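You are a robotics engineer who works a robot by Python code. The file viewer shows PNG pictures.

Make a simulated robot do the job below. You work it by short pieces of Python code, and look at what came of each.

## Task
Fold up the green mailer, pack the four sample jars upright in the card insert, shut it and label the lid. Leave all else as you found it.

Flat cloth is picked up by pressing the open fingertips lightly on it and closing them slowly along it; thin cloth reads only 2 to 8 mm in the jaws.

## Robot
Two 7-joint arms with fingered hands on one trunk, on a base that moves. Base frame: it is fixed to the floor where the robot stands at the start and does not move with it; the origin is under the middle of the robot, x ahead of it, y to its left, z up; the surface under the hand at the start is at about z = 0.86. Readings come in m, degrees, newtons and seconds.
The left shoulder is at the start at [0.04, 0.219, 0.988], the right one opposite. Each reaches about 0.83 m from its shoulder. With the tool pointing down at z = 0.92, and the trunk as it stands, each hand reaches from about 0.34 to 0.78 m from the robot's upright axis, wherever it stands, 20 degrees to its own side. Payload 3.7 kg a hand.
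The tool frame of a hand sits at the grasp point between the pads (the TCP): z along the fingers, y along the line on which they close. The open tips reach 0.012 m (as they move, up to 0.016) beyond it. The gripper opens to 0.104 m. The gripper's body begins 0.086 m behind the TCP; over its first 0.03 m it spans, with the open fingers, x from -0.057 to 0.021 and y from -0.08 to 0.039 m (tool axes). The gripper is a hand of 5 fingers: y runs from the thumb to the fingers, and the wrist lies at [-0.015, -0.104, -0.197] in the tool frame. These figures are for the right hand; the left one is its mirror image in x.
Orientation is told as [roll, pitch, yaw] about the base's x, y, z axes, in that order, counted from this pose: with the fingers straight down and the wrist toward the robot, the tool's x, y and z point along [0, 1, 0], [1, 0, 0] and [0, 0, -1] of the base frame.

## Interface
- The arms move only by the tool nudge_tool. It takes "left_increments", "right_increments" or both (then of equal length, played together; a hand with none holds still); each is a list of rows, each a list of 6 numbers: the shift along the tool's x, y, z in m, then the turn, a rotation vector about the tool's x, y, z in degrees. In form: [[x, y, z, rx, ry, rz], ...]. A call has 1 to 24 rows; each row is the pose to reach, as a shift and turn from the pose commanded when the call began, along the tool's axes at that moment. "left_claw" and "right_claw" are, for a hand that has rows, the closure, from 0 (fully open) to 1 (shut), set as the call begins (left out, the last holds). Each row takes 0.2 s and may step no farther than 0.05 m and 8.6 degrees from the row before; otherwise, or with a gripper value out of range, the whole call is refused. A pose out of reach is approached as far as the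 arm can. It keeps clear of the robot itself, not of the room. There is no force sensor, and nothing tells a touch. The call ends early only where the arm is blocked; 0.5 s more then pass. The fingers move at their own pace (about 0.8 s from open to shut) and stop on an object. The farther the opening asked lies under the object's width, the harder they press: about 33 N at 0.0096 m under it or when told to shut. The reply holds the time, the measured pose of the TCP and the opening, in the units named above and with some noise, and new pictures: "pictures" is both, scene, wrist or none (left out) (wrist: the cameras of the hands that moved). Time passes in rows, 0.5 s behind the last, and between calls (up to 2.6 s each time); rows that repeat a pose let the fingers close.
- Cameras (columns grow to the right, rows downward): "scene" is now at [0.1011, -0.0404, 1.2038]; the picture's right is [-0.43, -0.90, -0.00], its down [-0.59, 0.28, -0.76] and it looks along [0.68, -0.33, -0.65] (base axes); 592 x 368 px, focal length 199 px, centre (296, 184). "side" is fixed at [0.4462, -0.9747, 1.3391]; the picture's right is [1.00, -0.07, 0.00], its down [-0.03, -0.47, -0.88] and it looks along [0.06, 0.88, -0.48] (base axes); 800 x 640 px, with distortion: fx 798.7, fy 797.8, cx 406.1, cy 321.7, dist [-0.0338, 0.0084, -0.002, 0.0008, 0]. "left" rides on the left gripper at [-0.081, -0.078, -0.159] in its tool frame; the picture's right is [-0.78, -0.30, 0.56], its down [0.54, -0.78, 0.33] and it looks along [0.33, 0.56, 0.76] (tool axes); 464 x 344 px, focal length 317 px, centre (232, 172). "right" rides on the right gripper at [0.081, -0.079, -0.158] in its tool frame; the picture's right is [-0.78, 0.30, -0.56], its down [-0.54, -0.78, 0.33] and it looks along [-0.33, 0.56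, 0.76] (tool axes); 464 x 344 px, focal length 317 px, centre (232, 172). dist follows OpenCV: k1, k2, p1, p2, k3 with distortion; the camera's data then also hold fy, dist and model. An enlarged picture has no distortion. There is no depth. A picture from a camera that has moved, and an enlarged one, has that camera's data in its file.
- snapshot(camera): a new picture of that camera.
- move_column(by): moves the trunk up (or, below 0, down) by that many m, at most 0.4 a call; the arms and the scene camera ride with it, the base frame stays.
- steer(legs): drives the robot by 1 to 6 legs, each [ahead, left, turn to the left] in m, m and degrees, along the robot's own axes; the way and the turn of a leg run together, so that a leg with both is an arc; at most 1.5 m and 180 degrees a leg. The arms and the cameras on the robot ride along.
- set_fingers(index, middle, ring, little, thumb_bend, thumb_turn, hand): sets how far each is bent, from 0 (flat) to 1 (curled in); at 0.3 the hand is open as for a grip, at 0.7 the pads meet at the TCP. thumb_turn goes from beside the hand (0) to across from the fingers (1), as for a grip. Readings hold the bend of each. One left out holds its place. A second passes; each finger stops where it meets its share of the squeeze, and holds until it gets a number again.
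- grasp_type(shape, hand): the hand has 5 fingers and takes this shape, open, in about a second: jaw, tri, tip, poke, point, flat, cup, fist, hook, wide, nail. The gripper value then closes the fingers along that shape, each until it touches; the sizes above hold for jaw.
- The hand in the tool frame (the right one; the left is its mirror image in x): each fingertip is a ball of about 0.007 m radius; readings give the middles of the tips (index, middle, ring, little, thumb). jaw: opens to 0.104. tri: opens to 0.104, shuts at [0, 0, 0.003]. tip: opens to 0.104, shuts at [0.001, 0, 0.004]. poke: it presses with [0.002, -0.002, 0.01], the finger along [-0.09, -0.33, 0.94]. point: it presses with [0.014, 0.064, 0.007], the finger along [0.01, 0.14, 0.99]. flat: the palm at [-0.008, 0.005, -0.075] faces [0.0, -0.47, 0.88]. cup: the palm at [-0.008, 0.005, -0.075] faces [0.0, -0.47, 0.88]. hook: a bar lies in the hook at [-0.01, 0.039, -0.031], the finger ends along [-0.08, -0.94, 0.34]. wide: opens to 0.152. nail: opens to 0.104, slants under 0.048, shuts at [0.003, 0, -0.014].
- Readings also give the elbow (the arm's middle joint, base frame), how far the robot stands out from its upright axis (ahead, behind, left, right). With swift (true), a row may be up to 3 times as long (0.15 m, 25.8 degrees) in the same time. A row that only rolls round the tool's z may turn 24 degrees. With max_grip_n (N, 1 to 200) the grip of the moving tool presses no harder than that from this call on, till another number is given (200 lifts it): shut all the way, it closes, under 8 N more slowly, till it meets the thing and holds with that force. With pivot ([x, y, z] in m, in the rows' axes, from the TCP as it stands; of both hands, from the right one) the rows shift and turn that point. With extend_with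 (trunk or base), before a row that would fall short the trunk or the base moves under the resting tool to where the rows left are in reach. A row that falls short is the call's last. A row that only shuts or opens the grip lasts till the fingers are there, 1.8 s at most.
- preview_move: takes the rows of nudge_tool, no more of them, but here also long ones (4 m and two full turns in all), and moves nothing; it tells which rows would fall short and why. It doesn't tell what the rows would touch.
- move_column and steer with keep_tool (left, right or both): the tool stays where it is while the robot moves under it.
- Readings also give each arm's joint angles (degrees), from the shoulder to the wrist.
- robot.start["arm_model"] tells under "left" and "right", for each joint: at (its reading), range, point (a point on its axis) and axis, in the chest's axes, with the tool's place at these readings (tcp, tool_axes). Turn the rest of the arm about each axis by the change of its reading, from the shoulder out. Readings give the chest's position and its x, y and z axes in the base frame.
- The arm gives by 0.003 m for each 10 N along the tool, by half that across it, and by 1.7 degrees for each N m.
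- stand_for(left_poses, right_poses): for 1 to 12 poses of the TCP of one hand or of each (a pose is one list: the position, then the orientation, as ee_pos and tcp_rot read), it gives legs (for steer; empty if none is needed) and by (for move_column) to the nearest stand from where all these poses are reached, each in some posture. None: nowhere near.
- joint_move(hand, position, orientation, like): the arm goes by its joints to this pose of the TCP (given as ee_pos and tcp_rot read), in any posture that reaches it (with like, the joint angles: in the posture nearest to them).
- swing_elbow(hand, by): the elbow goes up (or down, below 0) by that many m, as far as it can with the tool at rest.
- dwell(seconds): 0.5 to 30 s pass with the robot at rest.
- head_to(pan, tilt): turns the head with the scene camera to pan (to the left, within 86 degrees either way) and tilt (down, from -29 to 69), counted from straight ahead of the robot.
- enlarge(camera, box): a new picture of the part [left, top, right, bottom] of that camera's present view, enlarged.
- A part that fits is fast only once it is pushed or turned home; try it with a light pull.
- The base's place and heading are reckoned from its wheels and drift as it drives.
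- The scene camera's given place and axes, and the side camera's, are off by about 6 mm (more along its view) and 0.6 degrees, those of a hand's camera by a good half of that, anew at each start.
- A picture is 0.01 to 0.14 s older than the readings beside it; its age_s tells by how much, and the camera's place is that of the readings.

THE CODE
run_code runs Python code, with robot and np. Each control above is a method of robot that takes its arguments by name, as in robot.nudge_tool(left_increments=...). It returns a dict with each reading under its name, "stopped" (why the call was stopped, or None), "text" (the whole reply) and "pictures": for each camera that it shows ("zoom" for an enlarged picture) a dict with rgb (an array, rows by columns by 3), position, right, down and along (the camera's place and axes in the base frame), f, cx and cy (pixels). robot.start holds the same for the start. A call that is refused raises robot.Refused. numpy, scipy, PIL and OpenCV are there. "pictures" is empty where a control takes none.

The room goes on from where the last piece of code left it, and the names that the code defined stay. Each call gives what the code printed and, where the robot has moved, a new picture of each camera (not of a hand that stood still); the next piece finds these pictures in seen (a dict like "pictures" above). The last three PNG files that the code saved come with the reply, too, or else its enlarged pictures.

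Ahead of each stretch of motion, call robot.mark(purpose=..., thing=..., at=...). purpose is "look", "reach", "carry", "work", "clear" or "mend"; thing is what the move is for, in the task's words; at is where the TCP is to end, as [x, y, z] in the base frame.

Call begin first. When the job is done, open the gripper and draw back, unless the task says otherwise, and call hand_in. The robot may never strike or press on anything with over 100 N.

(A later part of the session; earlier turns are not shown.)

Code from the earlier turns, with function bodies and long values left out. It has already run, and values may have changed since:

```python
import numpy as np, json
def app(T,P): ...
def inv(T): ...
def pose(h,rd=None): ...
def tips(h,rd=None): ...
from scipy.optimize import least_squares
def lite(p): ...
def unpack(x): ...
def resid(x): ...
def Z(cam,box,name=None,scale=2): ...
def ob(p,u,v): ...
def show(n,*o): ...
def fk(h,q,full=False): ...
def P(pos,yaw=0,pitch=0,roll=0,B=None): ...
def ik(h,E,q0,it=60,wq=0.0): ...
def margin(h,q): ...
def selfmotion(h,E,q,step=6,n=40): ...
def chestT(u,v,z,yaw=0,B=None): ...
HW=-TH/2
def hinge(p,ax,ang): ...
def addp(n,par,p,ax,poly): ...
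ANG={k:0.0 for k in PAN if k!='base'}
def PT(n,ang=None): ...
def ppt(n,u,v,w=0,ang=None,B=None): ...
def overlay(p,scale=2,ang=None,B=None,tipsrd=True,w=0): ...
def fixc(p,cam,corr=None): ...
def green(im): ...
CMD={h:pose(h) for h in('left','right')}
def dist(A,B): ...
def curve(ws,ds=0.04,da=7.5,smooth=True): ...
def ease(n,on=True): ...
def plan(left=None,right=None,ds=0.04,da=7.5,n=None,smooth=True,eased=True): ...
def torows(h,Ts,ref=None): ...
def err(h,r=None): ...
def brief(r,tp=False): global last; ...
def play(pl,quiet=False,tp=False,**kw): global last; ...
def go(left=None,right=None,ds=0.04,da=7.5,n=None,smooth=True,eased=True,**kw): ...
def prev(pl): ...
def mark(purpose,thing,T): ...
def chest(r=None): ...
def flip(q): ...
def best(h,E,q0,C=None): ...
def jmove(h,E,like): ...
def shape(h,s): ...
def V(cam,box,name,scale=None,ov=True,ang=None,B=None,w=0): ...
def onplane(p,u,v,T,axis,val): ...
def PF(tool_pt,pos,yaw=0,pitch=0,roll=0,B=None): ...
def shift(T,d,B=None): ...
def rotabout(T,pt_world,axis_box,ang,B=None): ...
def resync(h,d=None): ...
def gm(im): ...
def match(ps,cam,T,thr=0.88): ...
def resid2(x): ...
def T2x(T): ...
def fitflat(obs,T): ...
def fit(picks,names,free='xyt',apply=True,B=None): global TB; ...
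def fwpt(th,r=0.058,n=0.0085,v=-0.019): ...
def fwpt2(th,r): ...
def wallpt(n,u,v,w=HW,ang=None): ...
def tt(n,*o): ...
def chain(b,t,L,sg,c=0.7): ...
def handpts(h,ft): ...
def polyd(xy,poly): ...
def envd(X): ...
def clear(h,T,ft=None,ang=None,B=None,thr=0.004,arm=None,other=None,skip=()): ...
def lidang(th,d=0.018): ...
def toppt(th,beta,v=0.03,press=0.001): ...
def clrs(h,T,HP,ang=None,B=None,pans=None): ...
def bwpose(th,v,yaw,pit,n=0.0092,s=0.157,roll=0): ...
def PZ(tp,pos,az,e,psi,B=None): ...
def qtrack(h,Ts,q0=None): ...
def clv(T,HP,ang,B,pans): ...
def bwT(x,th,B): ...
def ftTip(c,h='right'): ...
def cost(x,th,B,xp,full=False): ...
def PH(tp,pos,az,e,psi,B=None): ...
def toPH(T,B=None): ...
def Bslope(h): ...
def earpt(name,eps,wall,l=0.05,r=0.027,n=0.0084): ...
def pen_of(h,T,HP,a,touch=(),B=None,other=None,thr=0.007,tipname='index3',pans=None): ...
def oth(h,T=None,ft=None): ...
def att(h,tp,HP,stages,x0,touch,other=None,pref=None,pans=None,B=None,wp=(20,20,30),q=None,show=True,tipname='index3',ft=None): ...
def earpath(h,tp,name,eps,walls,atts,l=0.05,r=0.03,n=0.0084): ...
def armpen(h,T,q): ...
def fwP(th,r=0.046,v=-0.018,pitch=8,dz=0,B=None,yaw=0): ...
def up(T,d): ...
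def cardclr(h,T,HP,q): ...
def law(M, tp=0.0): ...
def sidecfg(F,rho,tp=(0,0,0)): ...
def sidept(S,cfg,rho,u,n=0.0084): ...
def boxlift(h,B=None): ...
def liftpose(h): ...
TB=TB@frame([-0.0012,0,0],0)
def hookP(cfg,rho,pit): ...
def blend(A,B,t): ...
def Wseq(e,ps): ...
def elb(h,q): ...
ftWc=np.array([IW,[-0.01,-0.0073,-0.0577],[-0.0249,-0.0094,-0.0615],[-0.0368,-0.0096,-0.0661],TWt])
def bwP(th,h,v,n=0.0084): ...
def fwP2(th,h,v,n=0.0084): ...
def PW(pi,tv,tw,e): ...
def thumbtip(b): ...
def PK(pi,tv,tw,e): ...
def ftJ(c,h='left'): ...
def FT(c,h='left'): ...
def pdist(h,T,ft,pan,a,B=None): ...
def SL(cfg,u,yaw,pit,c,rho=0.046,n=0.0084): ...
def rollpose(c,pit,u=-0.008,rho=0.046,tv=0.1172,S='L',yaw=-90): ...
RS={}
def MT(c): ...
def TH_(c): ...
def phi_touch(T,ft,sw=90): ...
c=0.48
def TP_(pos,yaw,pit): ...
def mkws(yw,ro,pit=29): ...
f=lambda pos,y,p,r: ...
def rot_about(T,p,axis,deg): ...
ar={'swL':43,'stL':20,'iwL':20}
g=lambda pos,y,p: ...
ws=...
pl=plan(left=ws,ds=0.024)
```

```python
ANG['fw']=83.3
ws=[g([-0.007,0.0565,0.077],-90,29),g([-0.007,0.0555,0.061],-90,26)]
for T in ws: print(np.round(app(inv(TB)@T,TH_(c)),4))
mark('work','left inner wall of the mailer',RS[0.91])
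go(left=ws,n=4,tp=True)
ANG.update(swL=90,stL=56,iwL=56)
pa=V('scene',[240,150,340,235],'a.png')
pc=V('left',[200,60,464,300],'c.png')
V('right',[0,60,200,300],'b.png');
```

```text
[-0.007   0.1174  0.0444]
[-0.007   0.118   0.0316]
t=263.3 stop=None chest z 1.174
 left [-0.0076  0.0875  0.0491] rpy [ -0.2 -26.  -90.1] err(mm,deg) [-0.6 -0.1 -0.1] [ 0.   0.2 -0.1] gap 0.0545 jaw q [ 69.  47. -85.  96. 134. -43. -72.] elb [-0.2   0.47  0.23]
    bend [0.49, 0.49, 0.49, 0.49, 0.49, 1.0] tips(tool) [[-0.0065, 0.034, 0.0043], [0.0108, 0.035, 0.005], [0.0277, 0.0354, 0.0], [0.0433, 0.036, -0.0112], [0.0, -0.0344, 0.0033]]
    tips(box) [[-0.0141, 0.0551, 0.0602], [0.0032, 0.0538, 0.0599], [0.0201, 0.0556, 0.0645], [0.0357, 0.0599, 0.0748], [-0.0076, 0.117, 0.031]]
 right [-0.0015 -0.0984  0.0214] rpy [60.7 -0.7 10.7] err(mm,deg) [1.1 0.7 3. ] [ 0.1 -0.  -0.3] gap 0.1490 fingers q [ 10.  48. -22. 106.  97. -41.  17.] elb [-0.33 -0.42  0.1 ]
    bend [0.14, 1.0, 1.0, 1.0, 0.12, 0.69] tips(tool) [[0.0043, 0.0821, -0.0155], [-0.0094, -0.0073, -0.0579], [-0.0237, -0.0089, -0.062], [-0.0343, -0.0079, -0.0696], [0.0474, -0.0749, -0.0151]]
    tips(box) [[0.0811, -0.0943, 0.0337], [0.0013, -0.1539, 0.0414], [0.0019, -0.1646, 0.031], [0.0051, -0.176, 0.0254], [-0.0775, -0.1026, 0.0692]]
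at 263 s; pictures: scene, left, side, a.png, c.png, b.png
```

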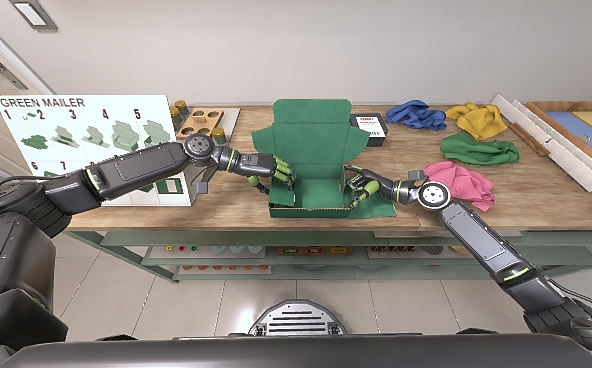

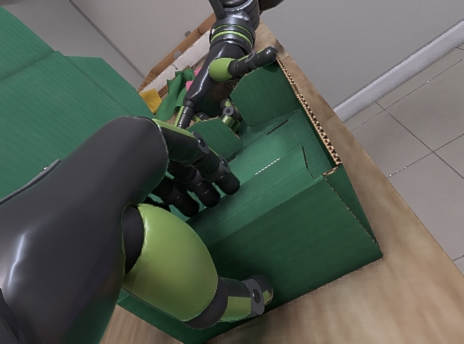

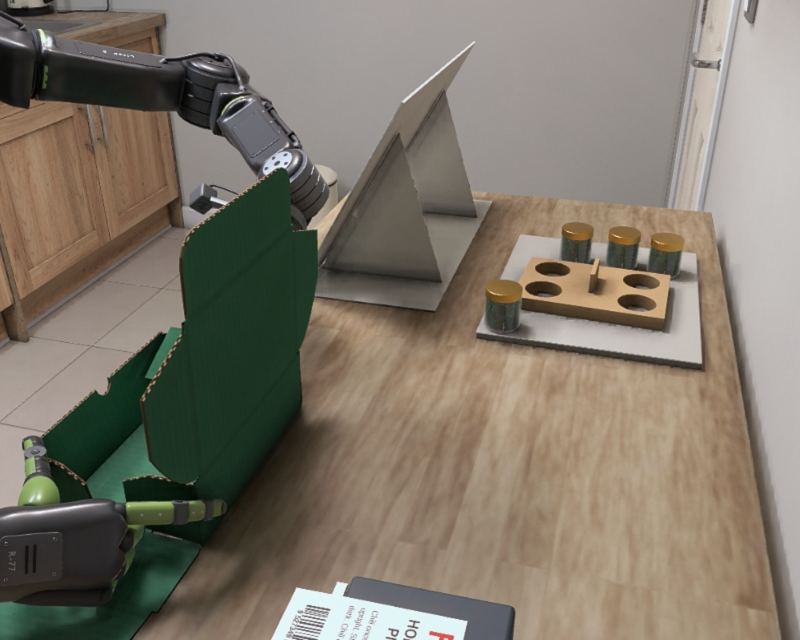

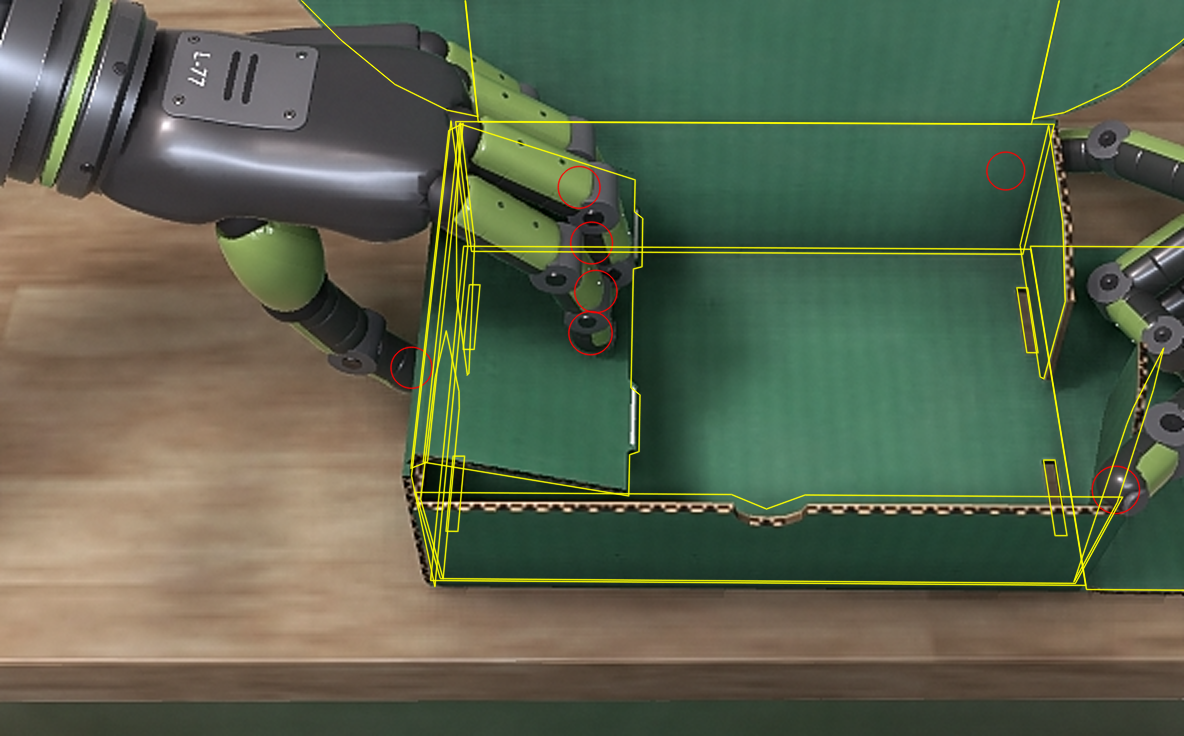

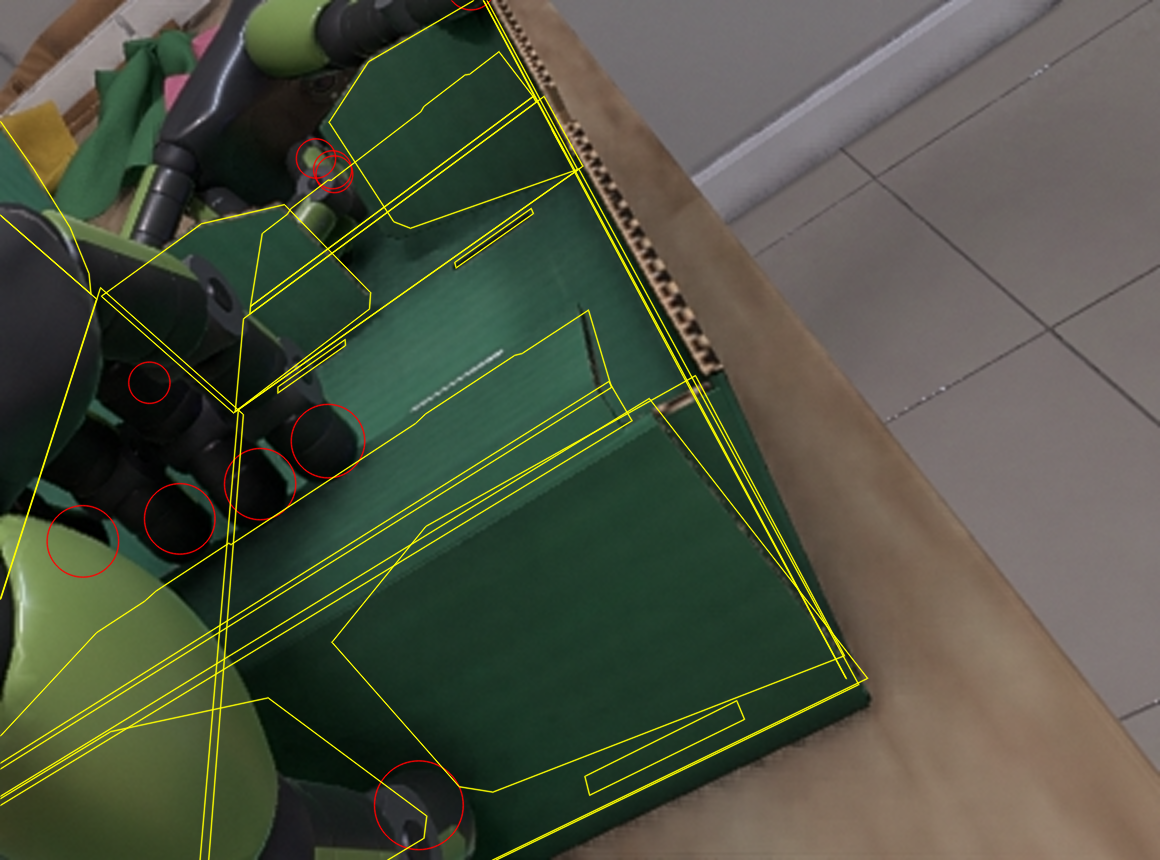

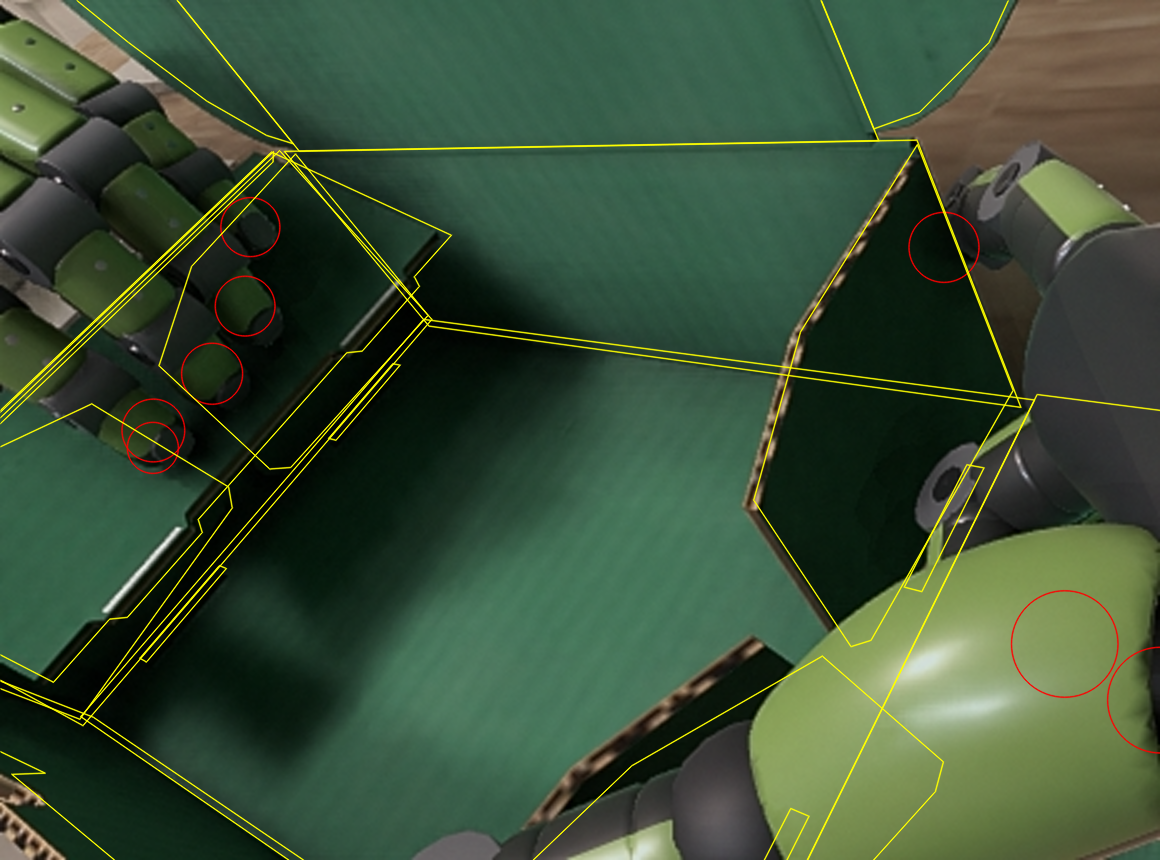

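```python
for c_,pit in((0.58,18),(0.69,9),(0.80,3)):
    T,ph,p=rollpose(c_,pit,u=-0.007,tv=0.1187)
    r=go(left=[T],n=2,left_claw=c_,max_grip_n=9,quiet=True)
    e=err('left')[0];print(c_,round(ph),e,r['left_finger_gap'],np.round(app(inv(TB),tips('left'))[[1,4]],4).tolist(),err('right')[0])
    if np.abs(e).max()>4: break
brief(r,True)
ANG.update(swL=90,stL=ph/2,iwL=ph/2)
pa=V('scene',[240,150,390,240],'a.png')
pc=V('left',[200,60,464,300],'c.png')
pb=V('right',[0,90,200,300],'b.png');
```

```text
0.58 133 [-0.3  0.6  0.3] 0.0451 [[0.0038, 0.0619, 0.0447], [-0.0071, 0.1191, 0.0288]] [1.  0.6 3. ]
0.69 151 [-0.9  0.   1.5] 0.0345 [[0.0033, 0.0713, 0.0349], [-0.0077, 0.1156, 0.0292]] [1.1 0.6 3. ]
0.8 167 [-1.5 -2.6  4.7] 0.0322 [[0.002, 0.0747, 0.031], [-0.0089, 0.1165, 0.0297]] [1.  0.3 3.1]
t=266.1 stop=None chest z 1.171
 left [-0.0085  0.0979  0.0325] rpy [  0.1  -3.4 -90. ] err(mm,deg) [-1.5 -2.6  4.7] [-0.4 -0.1  0. ] gap 0.0322 jaw q [  87.   40. -101.   99.  114.  -45.  -46.] elb [-0.16  0.45  0.29]
    bend [0.59, 0.58, 0.57, 0.62, 0.59, 1.0] tips(tool) [[-0.0061, 0.0225, 0.0026], [0.0105, 0.0231, 0.0029], [0.0283, 0.0249, -0.0004], [0.0418, 0.0206, -0.0116], [-0.0004, -0.0187, 0.0017]]
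    tips(box) [[-0.0146, 0.0753, 0.0312], [0.002, 0.0747, 0.031], [0.0198, 0.0731, 0.0344], [0.0333, 0.0781, 0.0454], [-0.0089, 0.1165, 0.0297]]
 right [-0.0016 -0.0987  0.0215] rpy [60.7 -0.7 10.8] err(mm,deg) [1.  0.3 3.1] [ 0.1 -0.  -0.2] gap 0.1485 fingers q [ 10.  48. -22. 106.  97. -41.  17.] elb [-0.34 -0.41  0.1 ]
    bend [0.14, 1.0, 1.0, 1.0, 0.13, 0.69] tips(tool) [[0.0043, 0.0821, -0.0155], [-0.0094, -0.0073, -0.0579], [-0.0237, -0.0089, -0.062], [-0.0343, -0.0079, -0.0696], [0.0474, -0.0749, -0.0151]]
    tips(box) [[0.081, -0.0945, 0.0338], [0.0014, -0.1543, 0.0415], [0.0019, -0.1649, 0.0311], [0.0052, -0.1763, 0.0255], [-0.0776, -0.1031, 0.0693]]
at 266 s; pictures: scene, left, side, a.png, c.png, b.png
```

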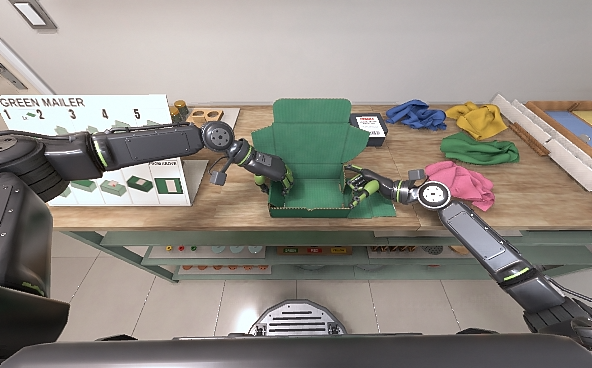

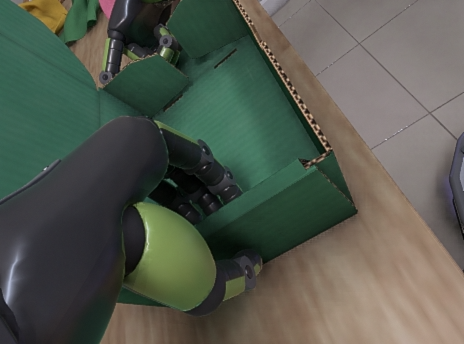

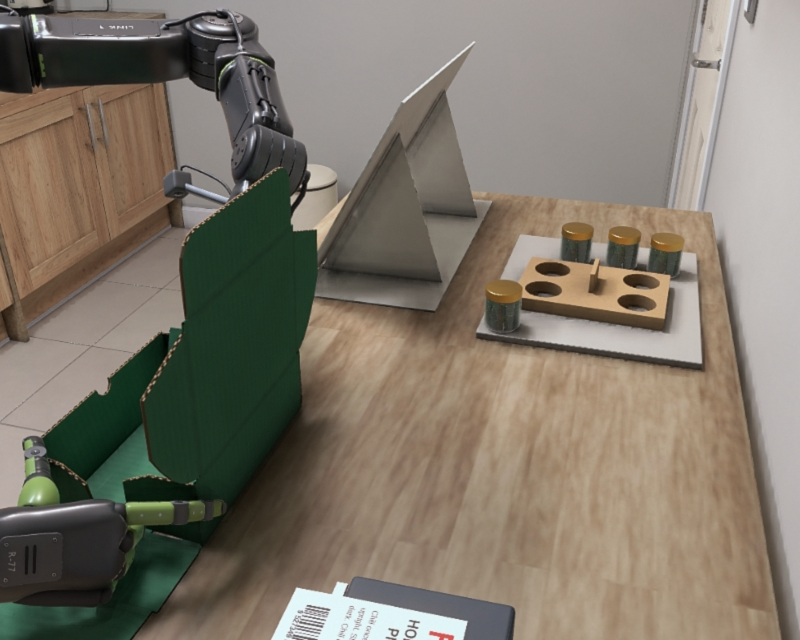

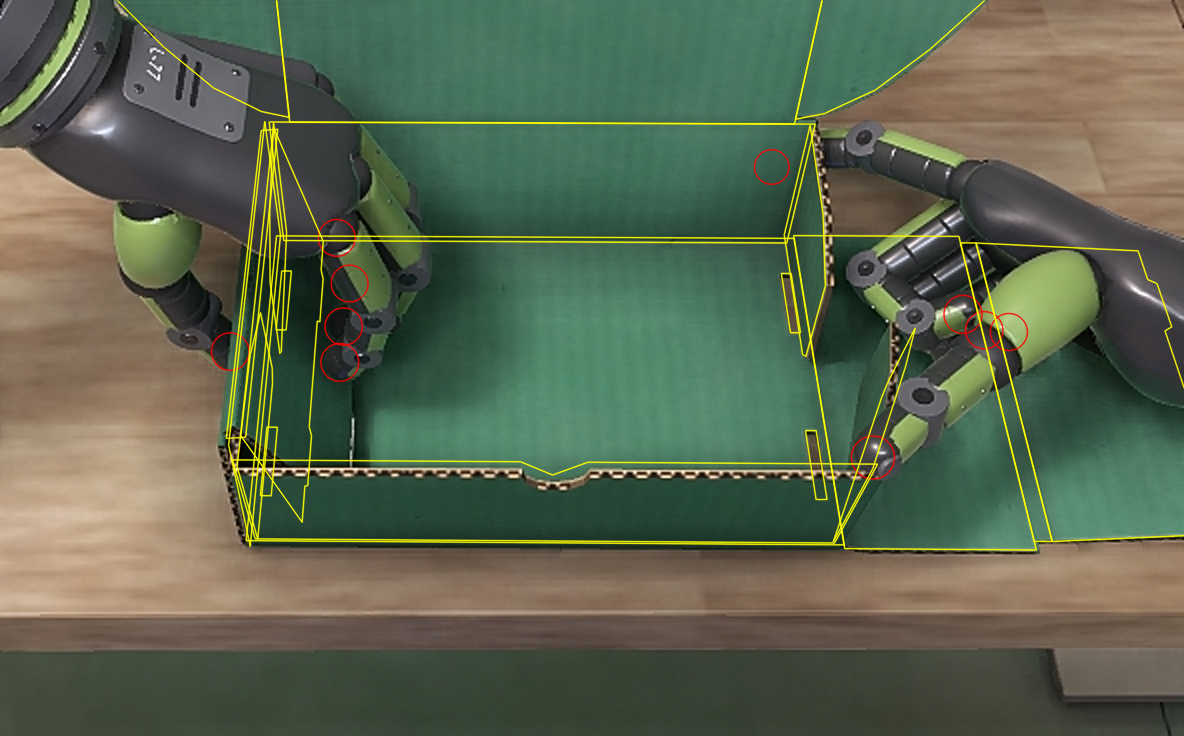

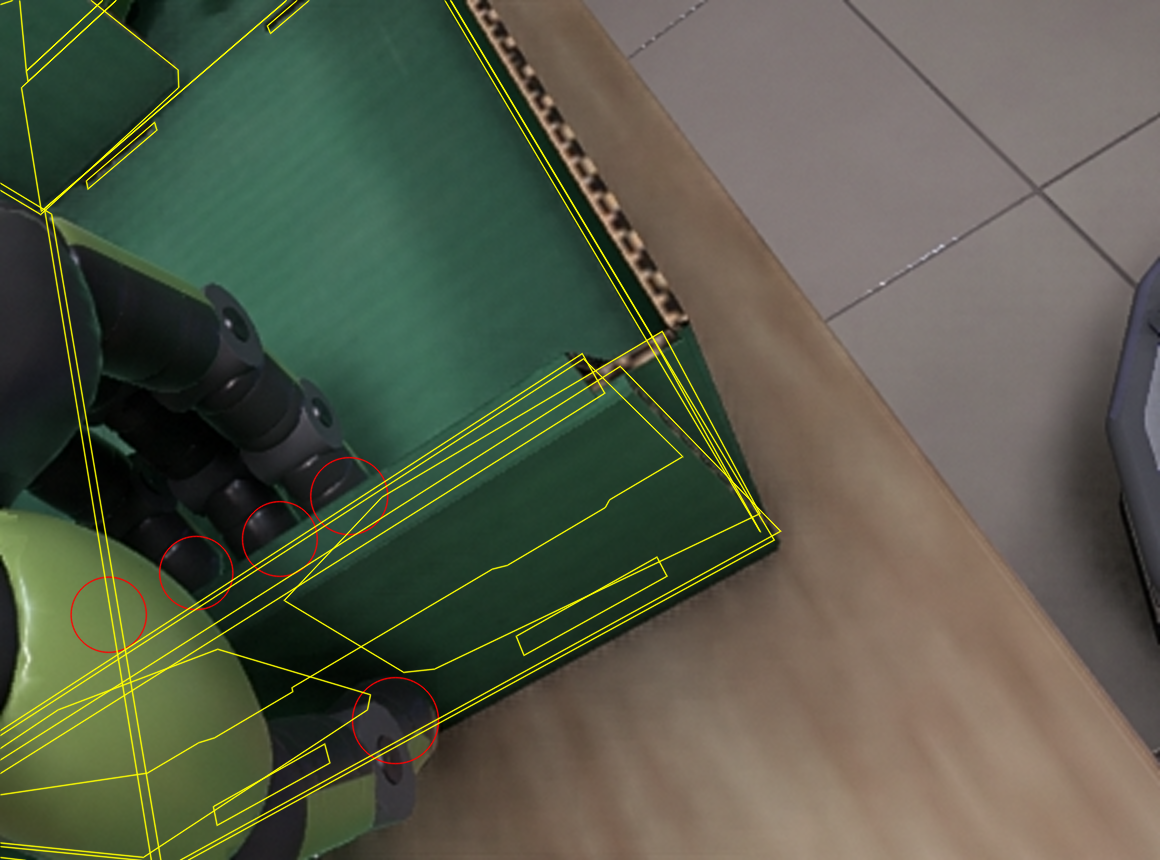

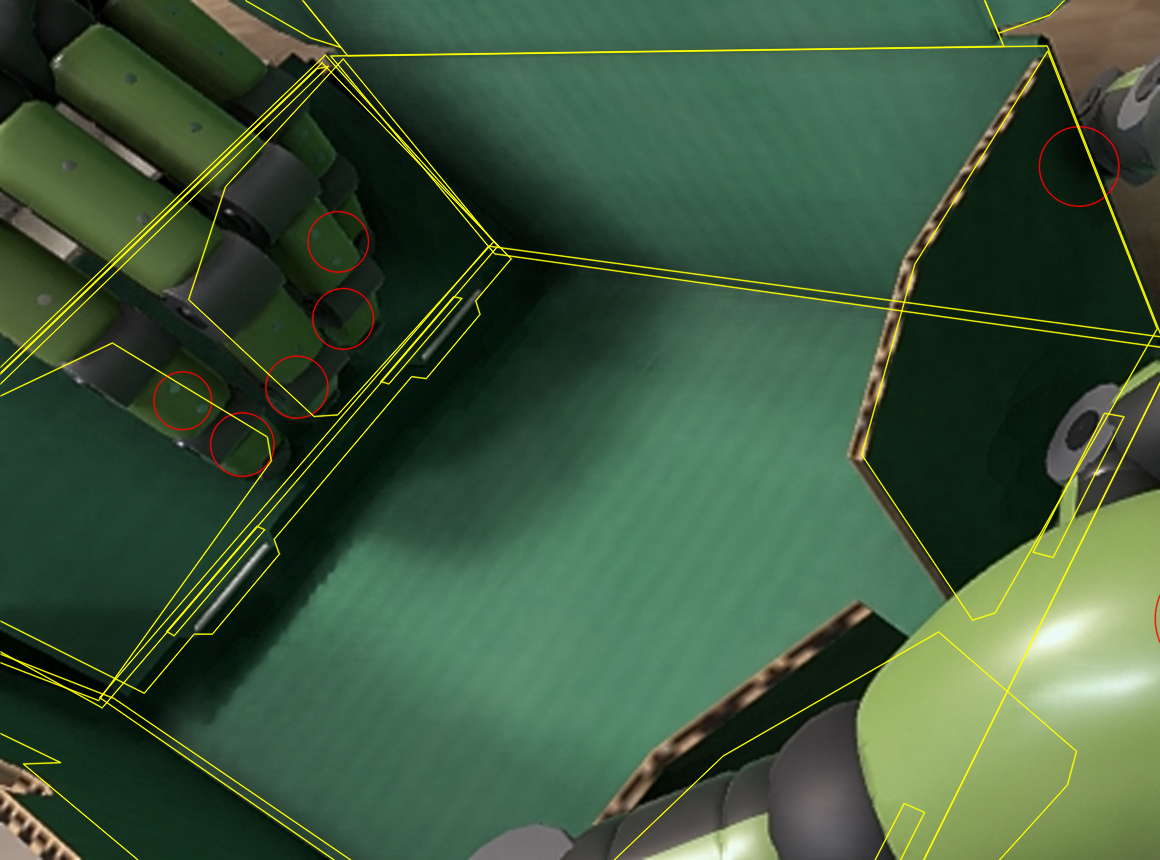

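```python
mark('mend','front wall of the mailer, to hold it upright',CMD['right'])
r=robot.set_fingers(thumb_turn=0.57,thumb_bend=0.0,hand='right');brief(r,True)
ANG.update(stL=60,iwL=92,fw=81.5)
pa=V('scene',[255,160,390,235],'a.png',ov='t')
pb=V('side',[0,380,280,600],'b.png',ov='t')
```

```text
t=267.4 stop=None chest z 1.171
 left [-0.0086  0.0979  0.0325] rpy [  0.3  -3.5 -90. ] err(mm,deg) [-1.6 -2.6  4.7] [-0.5 -0.3  0.1] gap 0.0321 jaw q [  87.   40. -101.   99.  114.  -45.  -46.] elb [-0.16  0.45  0.29]
    bend [0.59, 0.58, 0.57, 0.62, 0.59, 1.0] tips(tool) [[-0.0061, 0.0225, 0.0026], [0.0105, 0.0231, 0.0029], [0.0283, 0.0249, -0.0004], [0.0418, 0.0206, -0.0116], [-0.0004, -0.0187, 0.0017]]
    tips(box) [[-0.0147, 0.0753, 0.0312], [0.0019, 0.0747, 0.0311], [0.0197, 0.0731, 0.0346], [0.0332, 0.0781, 0.0455], [-0.009, 0.1164, 0.0297]]
 right [-0.0009 -0.0992  0.0202] rpy [60.3 -1.4 10.8] err(mm,deg) [ 1.7 -0.2  1.8] [-0.2 -0.8 -0.2] gap 0.1540 fingers q [ 10.  48. -22. 106.  96. -41.  16.] elb [-0.34 -0.42  0.1 ]
    bend [0.14, 1.0, 1.0, 1.0, 0.01, 0.6] tips(tool) [[0.0056, 0.083, -0.0147], [-0.0094, -0.0073, -0.0579], [-0.0237, -0.0089, -0.062], [-0.0343, -0.0079, -0.0696], [0.0629, -0.0748, -0.0259]]
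    tips(box) [[0.0822, -0.0935, 0.0344], [0.0018, -0.1547, 0.0405], [0.0025, -0.1654, 0.0301], [0.0058, -0.1768, 0.0247], [-0.0776, -0.1051, 0.0858]]
at 267 s; pictures: scene, right, side, a.png, b.png
```

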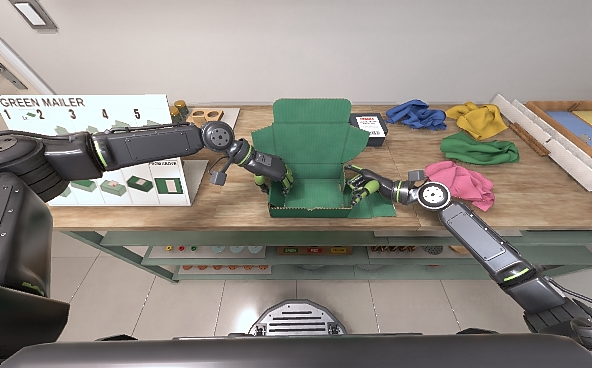

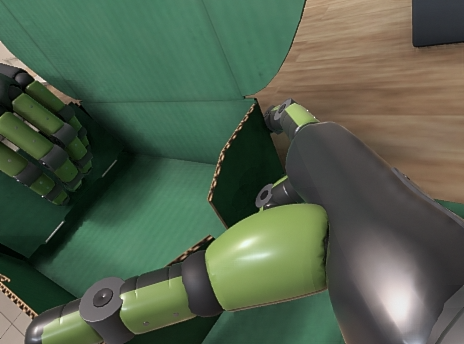

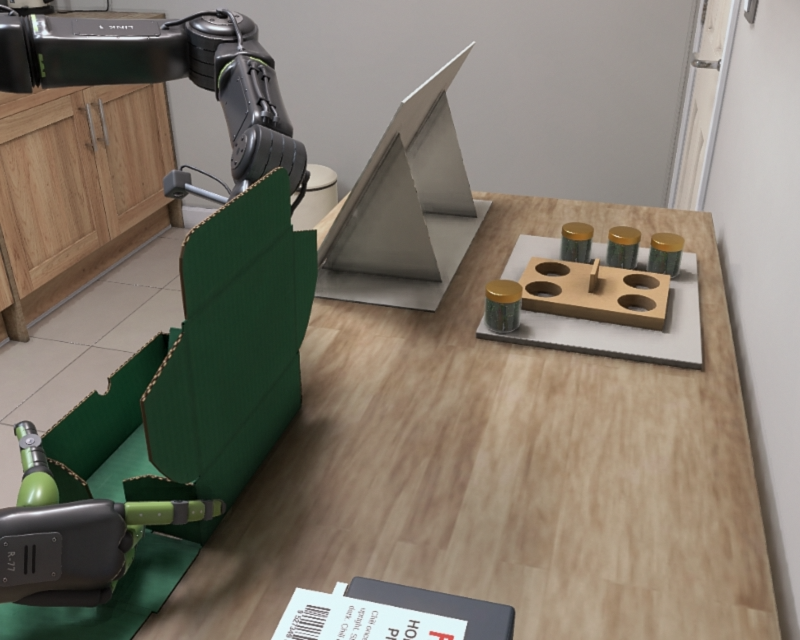

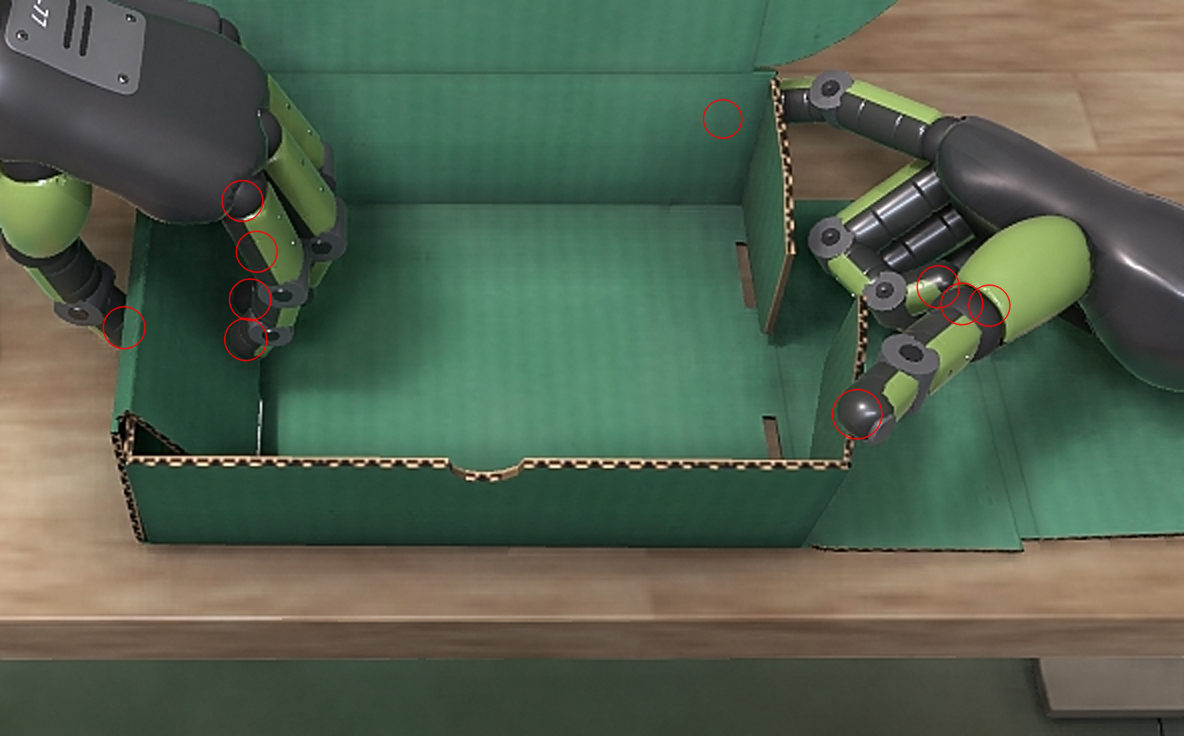

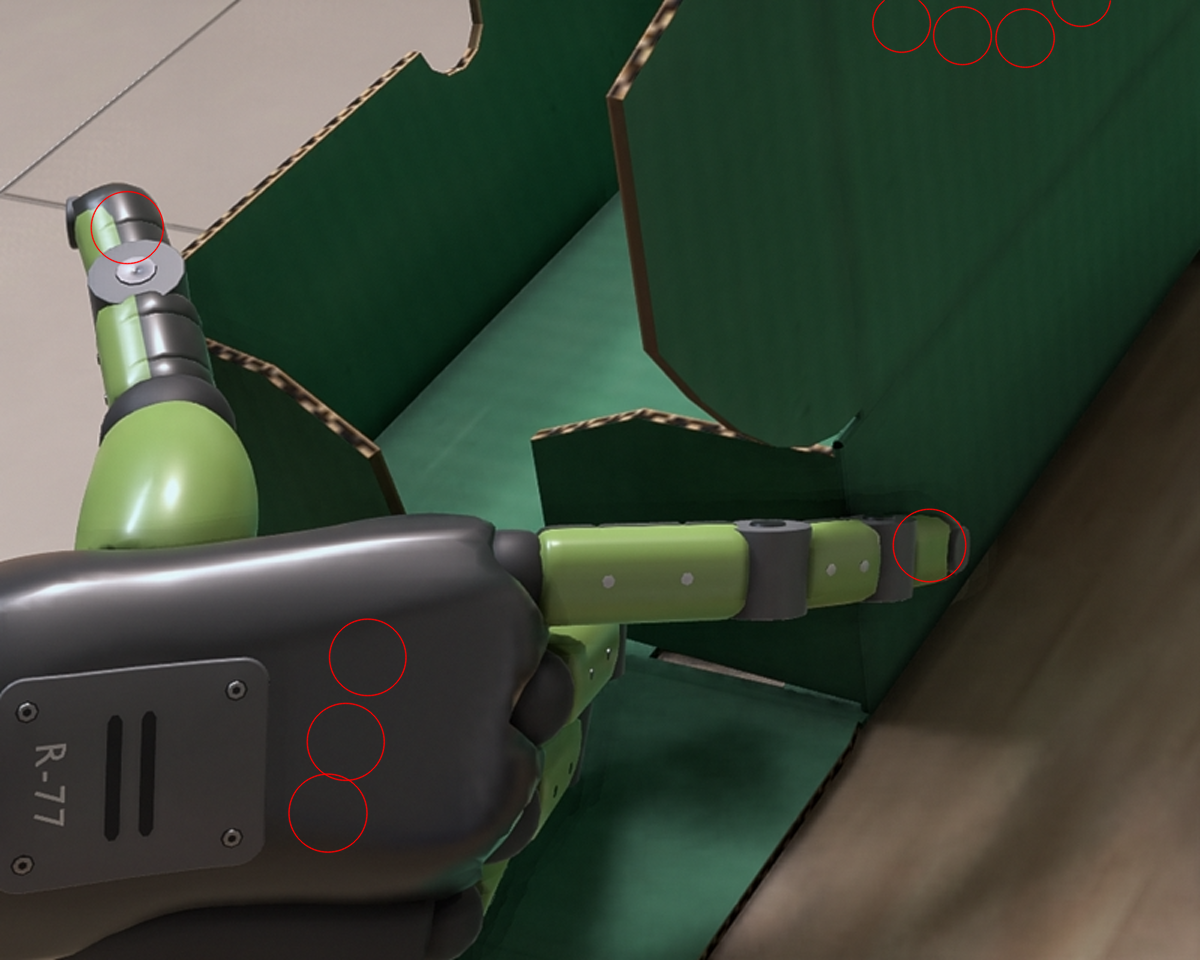

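```python
fit([(pa,848,464,'fw',-0.1397,-0.1055,HW),(pa,129,460,'fw',-0.1397,0.1055,HW),(pb,419,53,'fw',-0.1397,-0.011,HW),(pb,613,97,'lfR',0.2523,-0.1561,HW),(pb,860,725,'swR',0.0732,-0.1081,0),(pa,1022,550,'swR',-0.0732,-0.1768,0),(pa,768,417,'base',-0.023,-0.1025,0),(pa,740,243,'base',0.053,-0.1025,0),(pa,142,541,'swL',-0.0732,0.1081,HW),(pb,376,455,'feR',-0.1217,-0.1726,HW),(pa,863,297,'feR',-0.1217,-0.1726,HW)],['fw','bw','feR'])
T6=np.array([0.064,-0.0765,-0.0262]);IW=np.array([0.0052,0.0827,-0.015])
def PT6(pi,tv,tw,e):
    s=least_squares(lambda x:(app(inv(TB)@PZ(IW,pi,x[0],e,x[1]),T6)[1:]-[tv,tw])*1000,[98,80]);return PZ(IW,pi,s.x[0],e,s.x[1])
ft6=ftWc.copy();ft6[0]=IW;ft6[4]=T6
R1=PT6([0.0803,-0.096,0.046],-0.099,0.083,31);R2=PT6([0.0800,-0.096,0.047],-0.0965,0.0712,32)
for T in (R1,R2):
    q=qtrack('right',[T])[0][0];print(np.round(app(inv(TB)@T,[IW,T6,[-0.015,-0.104,-0.197]]),4).tolist(),np.round(q),clear('right',T,ft6,{'bw':89.5},thr=0.006,arm=q))
```

```text
base {'x': np.float64(-0.0005), 'y': np.float64(-0.0006), 't': np.float64(-0.166)} in TW [-0.0554 -0.0479 -1.5995] {'fw': 81.6, 'bw': 87.6, 'feR': 75.1} res mm [-0.2  0.3 -1.3 -0.4 -0.3 -0.2 -0.1  0.6  1.2 -0.4 -0.3  0.   0.8 -0.1  1.3 -0.4  0.2  0.8 -0.2  0.4 -0.3 -0. ]
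[[0.0803, -0.096, 0.046], [-0.0857, -0.099, 0.083], [-0.0882, -0.2883, 0.1007]] [  6.  48. -20. 109.  93. -35.  15.] bw:index2-1,index3-3; beR:index2-2,index3-2; swR:little1+4,little2+5
[[0.08, -0.096, 0.047], [-0.0883, -0.0965, 0.0712], [-0.0947, -0.2855, 0.0912]] [  4.  47. -19. 109.  93. -32.   9.] table:little1+5,little2+6; fw:thumb3-0; bw:index2-2,index3-4; feR:thumb3+2; beR:index2-3,index3-3; swR:little1+2,little2+3,little3+5
at 267 s; pictures: none, as the robot has not moved
```

```python
mark('mend','front wall of the mailer, to hold it upright',R2)
go(right=[R1,R2],n=4,tp=True,max_grip_n=10)
ANG['bw']=89.5
pa=V('scene',[255,160,390,235],'a.png')
pb=V('side',[0,380,280,600],'b.png')
pc=V('left',[130,0,330,130],'c.png')
```

```text
t=268.7 stop=None chest z 1.171
 left [-0.0082  0.0983  0.0324] rpy [  0.2  -3.4 -89.8] err(mm,deg) [-1.4 -2.8  4.6] [-0.4 -0.2  0. ] gap 0.0317 jaw q [  87.   40. -101.   99.  114.  -45.  -46.] elb [-0.16  0.45  0.29]
    bend [0.59, 0.58, 0.57, 0.62, 0.59, 1.0] tips(tool) [[-0.0061, 0.0225, 0.0026], [0.0105, 0.0231, 0.0029], [0.0283, 0.0249, -0.0004], [0.0418, 0.0206, -0.0116], [-0.0004, -0.0187, 0.0017]]
    tips(box) [[-0.0142, 0.0756, 0.0311], [0.0024, 0.0751, 0.0309], [0.0202, 0.0736, 0.0344], [0.0336, 0.0786, 0.0453], [-0.0087, 0.1168, 0.0296]]
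 right [ 0.0005 -0.0981  0.0188] rpy [ 57.6 -10.8   7.7] err(mm,deg) [-0.1 -1.2 -0.2] [ 0.2  0.2 -0. ] gap 0.1568 fingers q [  4.  47. -19. 109.  93. -32.  10.] elb [-0.36 -0.42  0.09]
    bend [0.13, 1.0, 1.0, 1.0, 0.0, 0.52] tips(tool) [[0.0038, 0.0831, -0.0151], [-0.0094, -0.0073, -0.0579], [-0.0251, -0.009, -0.0622], [-0.0356, -0.0075, -0.0687], [0.0683, -0.0753, -0.0302]]
    tips(box) [[0.0807, -0.0981, 0.0455], [-0.0037, -0.1531, 0.0401], [-0.0017, -0.165, 0.029], [0.0022, -0.1757, 0.024], [-0.088, -0.0989, 0.0772]]
at 269 s; pictures: scene, right, side, a.png, b.png, c.png
```

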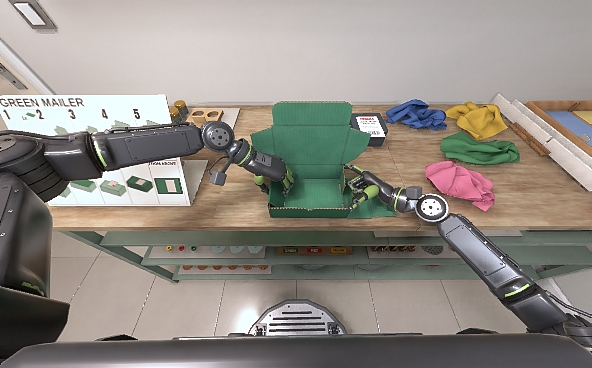

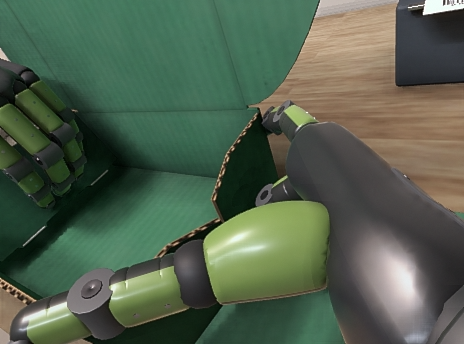

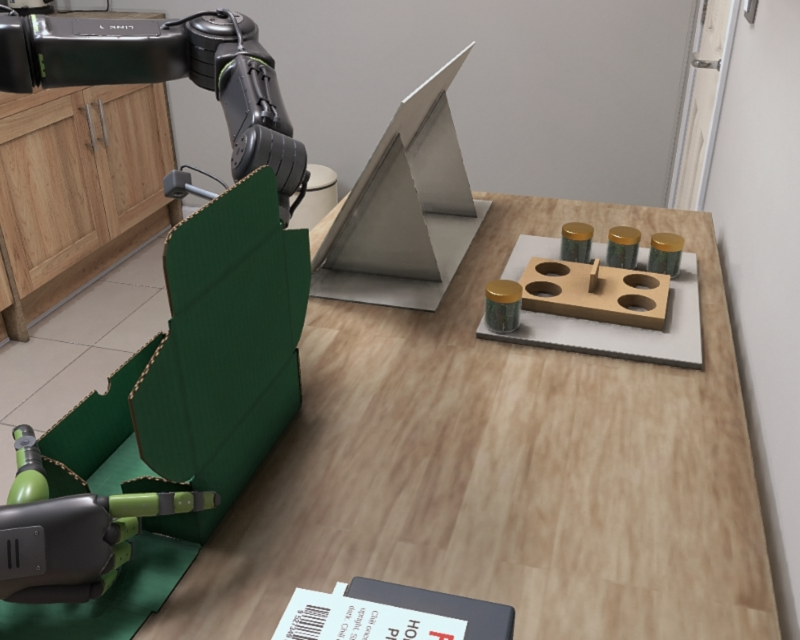

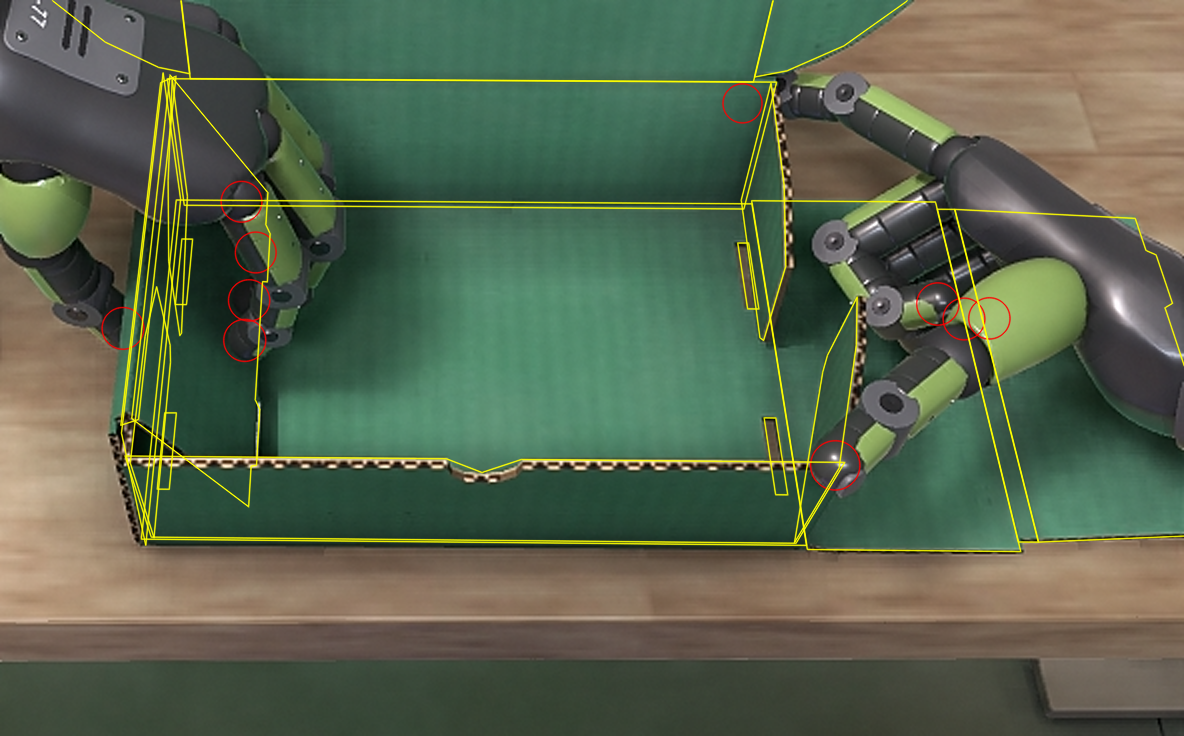

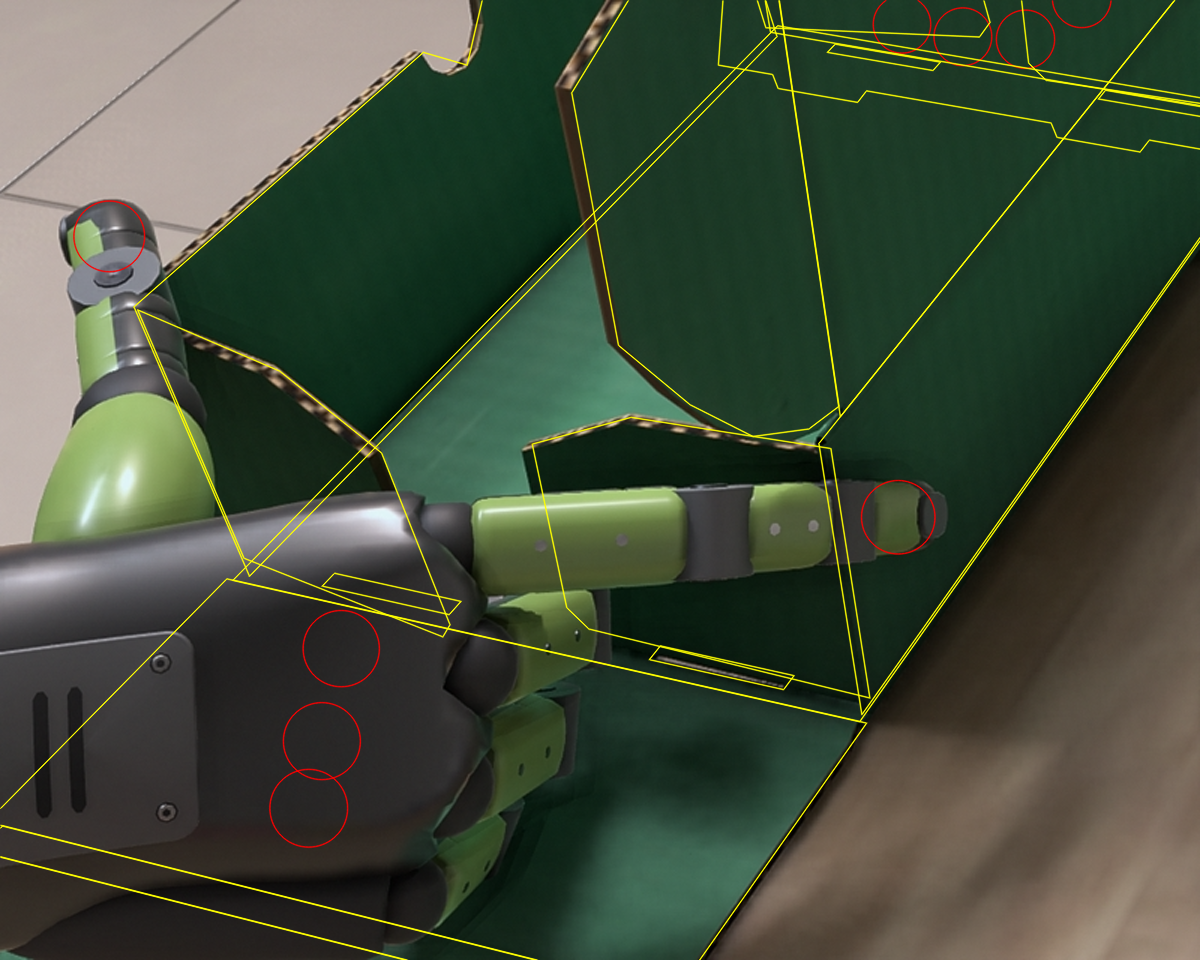

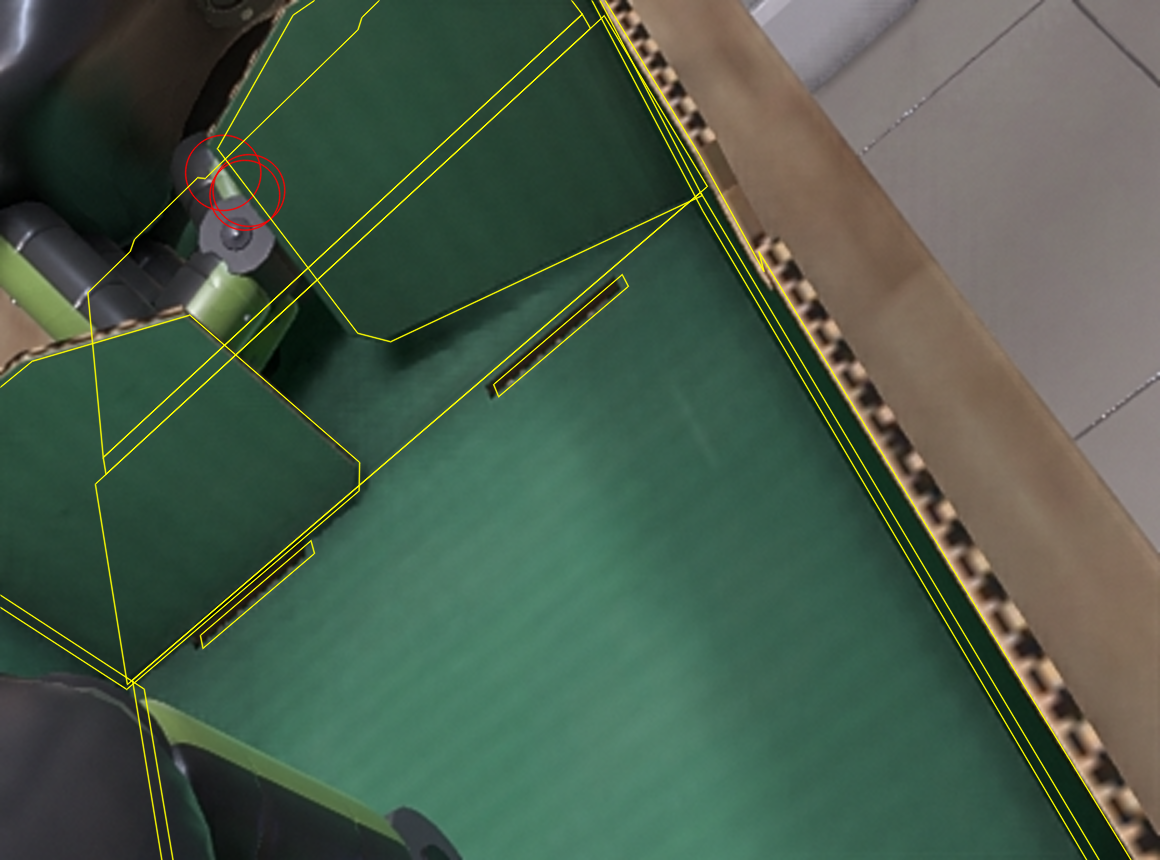

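```python
T6=np.array([0.0683,-0.0753,-0.0302]);ft6[4]=T6
R3=PT6([0.0803,-0.096,0.048],-0.092,0.0705,33)
print(np.round(app(inv(TB)@R3,[IW,T6]),4),clear('right',R3,ft6,{'bw':89.5},thr=0.004))
go(right=[R3],n=2,tp=True)
pa=V('scene',[320,170,390,228],'a.png')
pb=V('side',[0,380,280,600],'b.png')
```

```text
[[ 0.0803 -0.096   0.048 ]
 [-0.089  -0.092   0.0705]] fw:thumb3-0; bw:index2-2,index3-4; feR:thumb3+3; beR:index2-3,index3-3; swR:little1+1,little2+2,little3+4
t=269.5 stop=None chest z 1.170
 left [-0.0082  0.0983  0.0324] rpy [  0.2  -3.4 -89.8] err(mm,deg) [-1.4 -2.8  4.6] [-0.4 -0.2  0. ] gap 0.0317 jaw q [  87.   40. -101.   99.  114.  -45.  -46.] elb [-0.16  0.45  0.29]
    bend [0.59, 0.58, 0.57, 0.62, 0.59, 1.0] tips(tool) [[-0.0061, 0.0225, 0.0026], [0.0105, 0.0231, 0.0029], [0.0283, 0.0249, -0.0004], [0.0418, 0.0206, -0.0116], [-0.0004, -0.0187, 0.0017]]
    tips(box) [[-0.0142, 0.0756, 0.0311], [0.0024, 0.0751, 0.0309], [0.0202, 0.0736, 0.0344], [0.0336, 0.0786, 0.0453], [-0.0087, 0.1168, 0.0296]]
 right [ 0.0023 -0.0967  0.017 ] rpy [ 56.3 -12.9   6.4] err(mm,deg) [ 0.1 -1.6  0.5] [0.3 0.5 0.1] gap 0.1569 fingers q [  3.  48. -20. 111.  90. -28.  11.] elb [-0.36 -0.42  0.09]
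    bend [0.13, 1.0, 1.0, 1.0, 0.0, 0.51] tips(tool) [[0.0038, 0.0831, -0.0151], [-0.0094, -0.0073, -0.0579], [-0.0251, -0.009, -0.0622], [-0.0356, -0.0075, -0.0687], [0.07, -0.0753, -0.0309]]
    tips(box) [[0.0814, -0.0983, 0.0468], [-0.0042, -0.1511, 0.0391], [-0.0021, -0.1633, 0.0283], [0.0017, -0.1741, 0.0236], [-0.0888, -0.0937, 0.0737]]
at 269 s; pictures: scene, side, a.png, b.png
```

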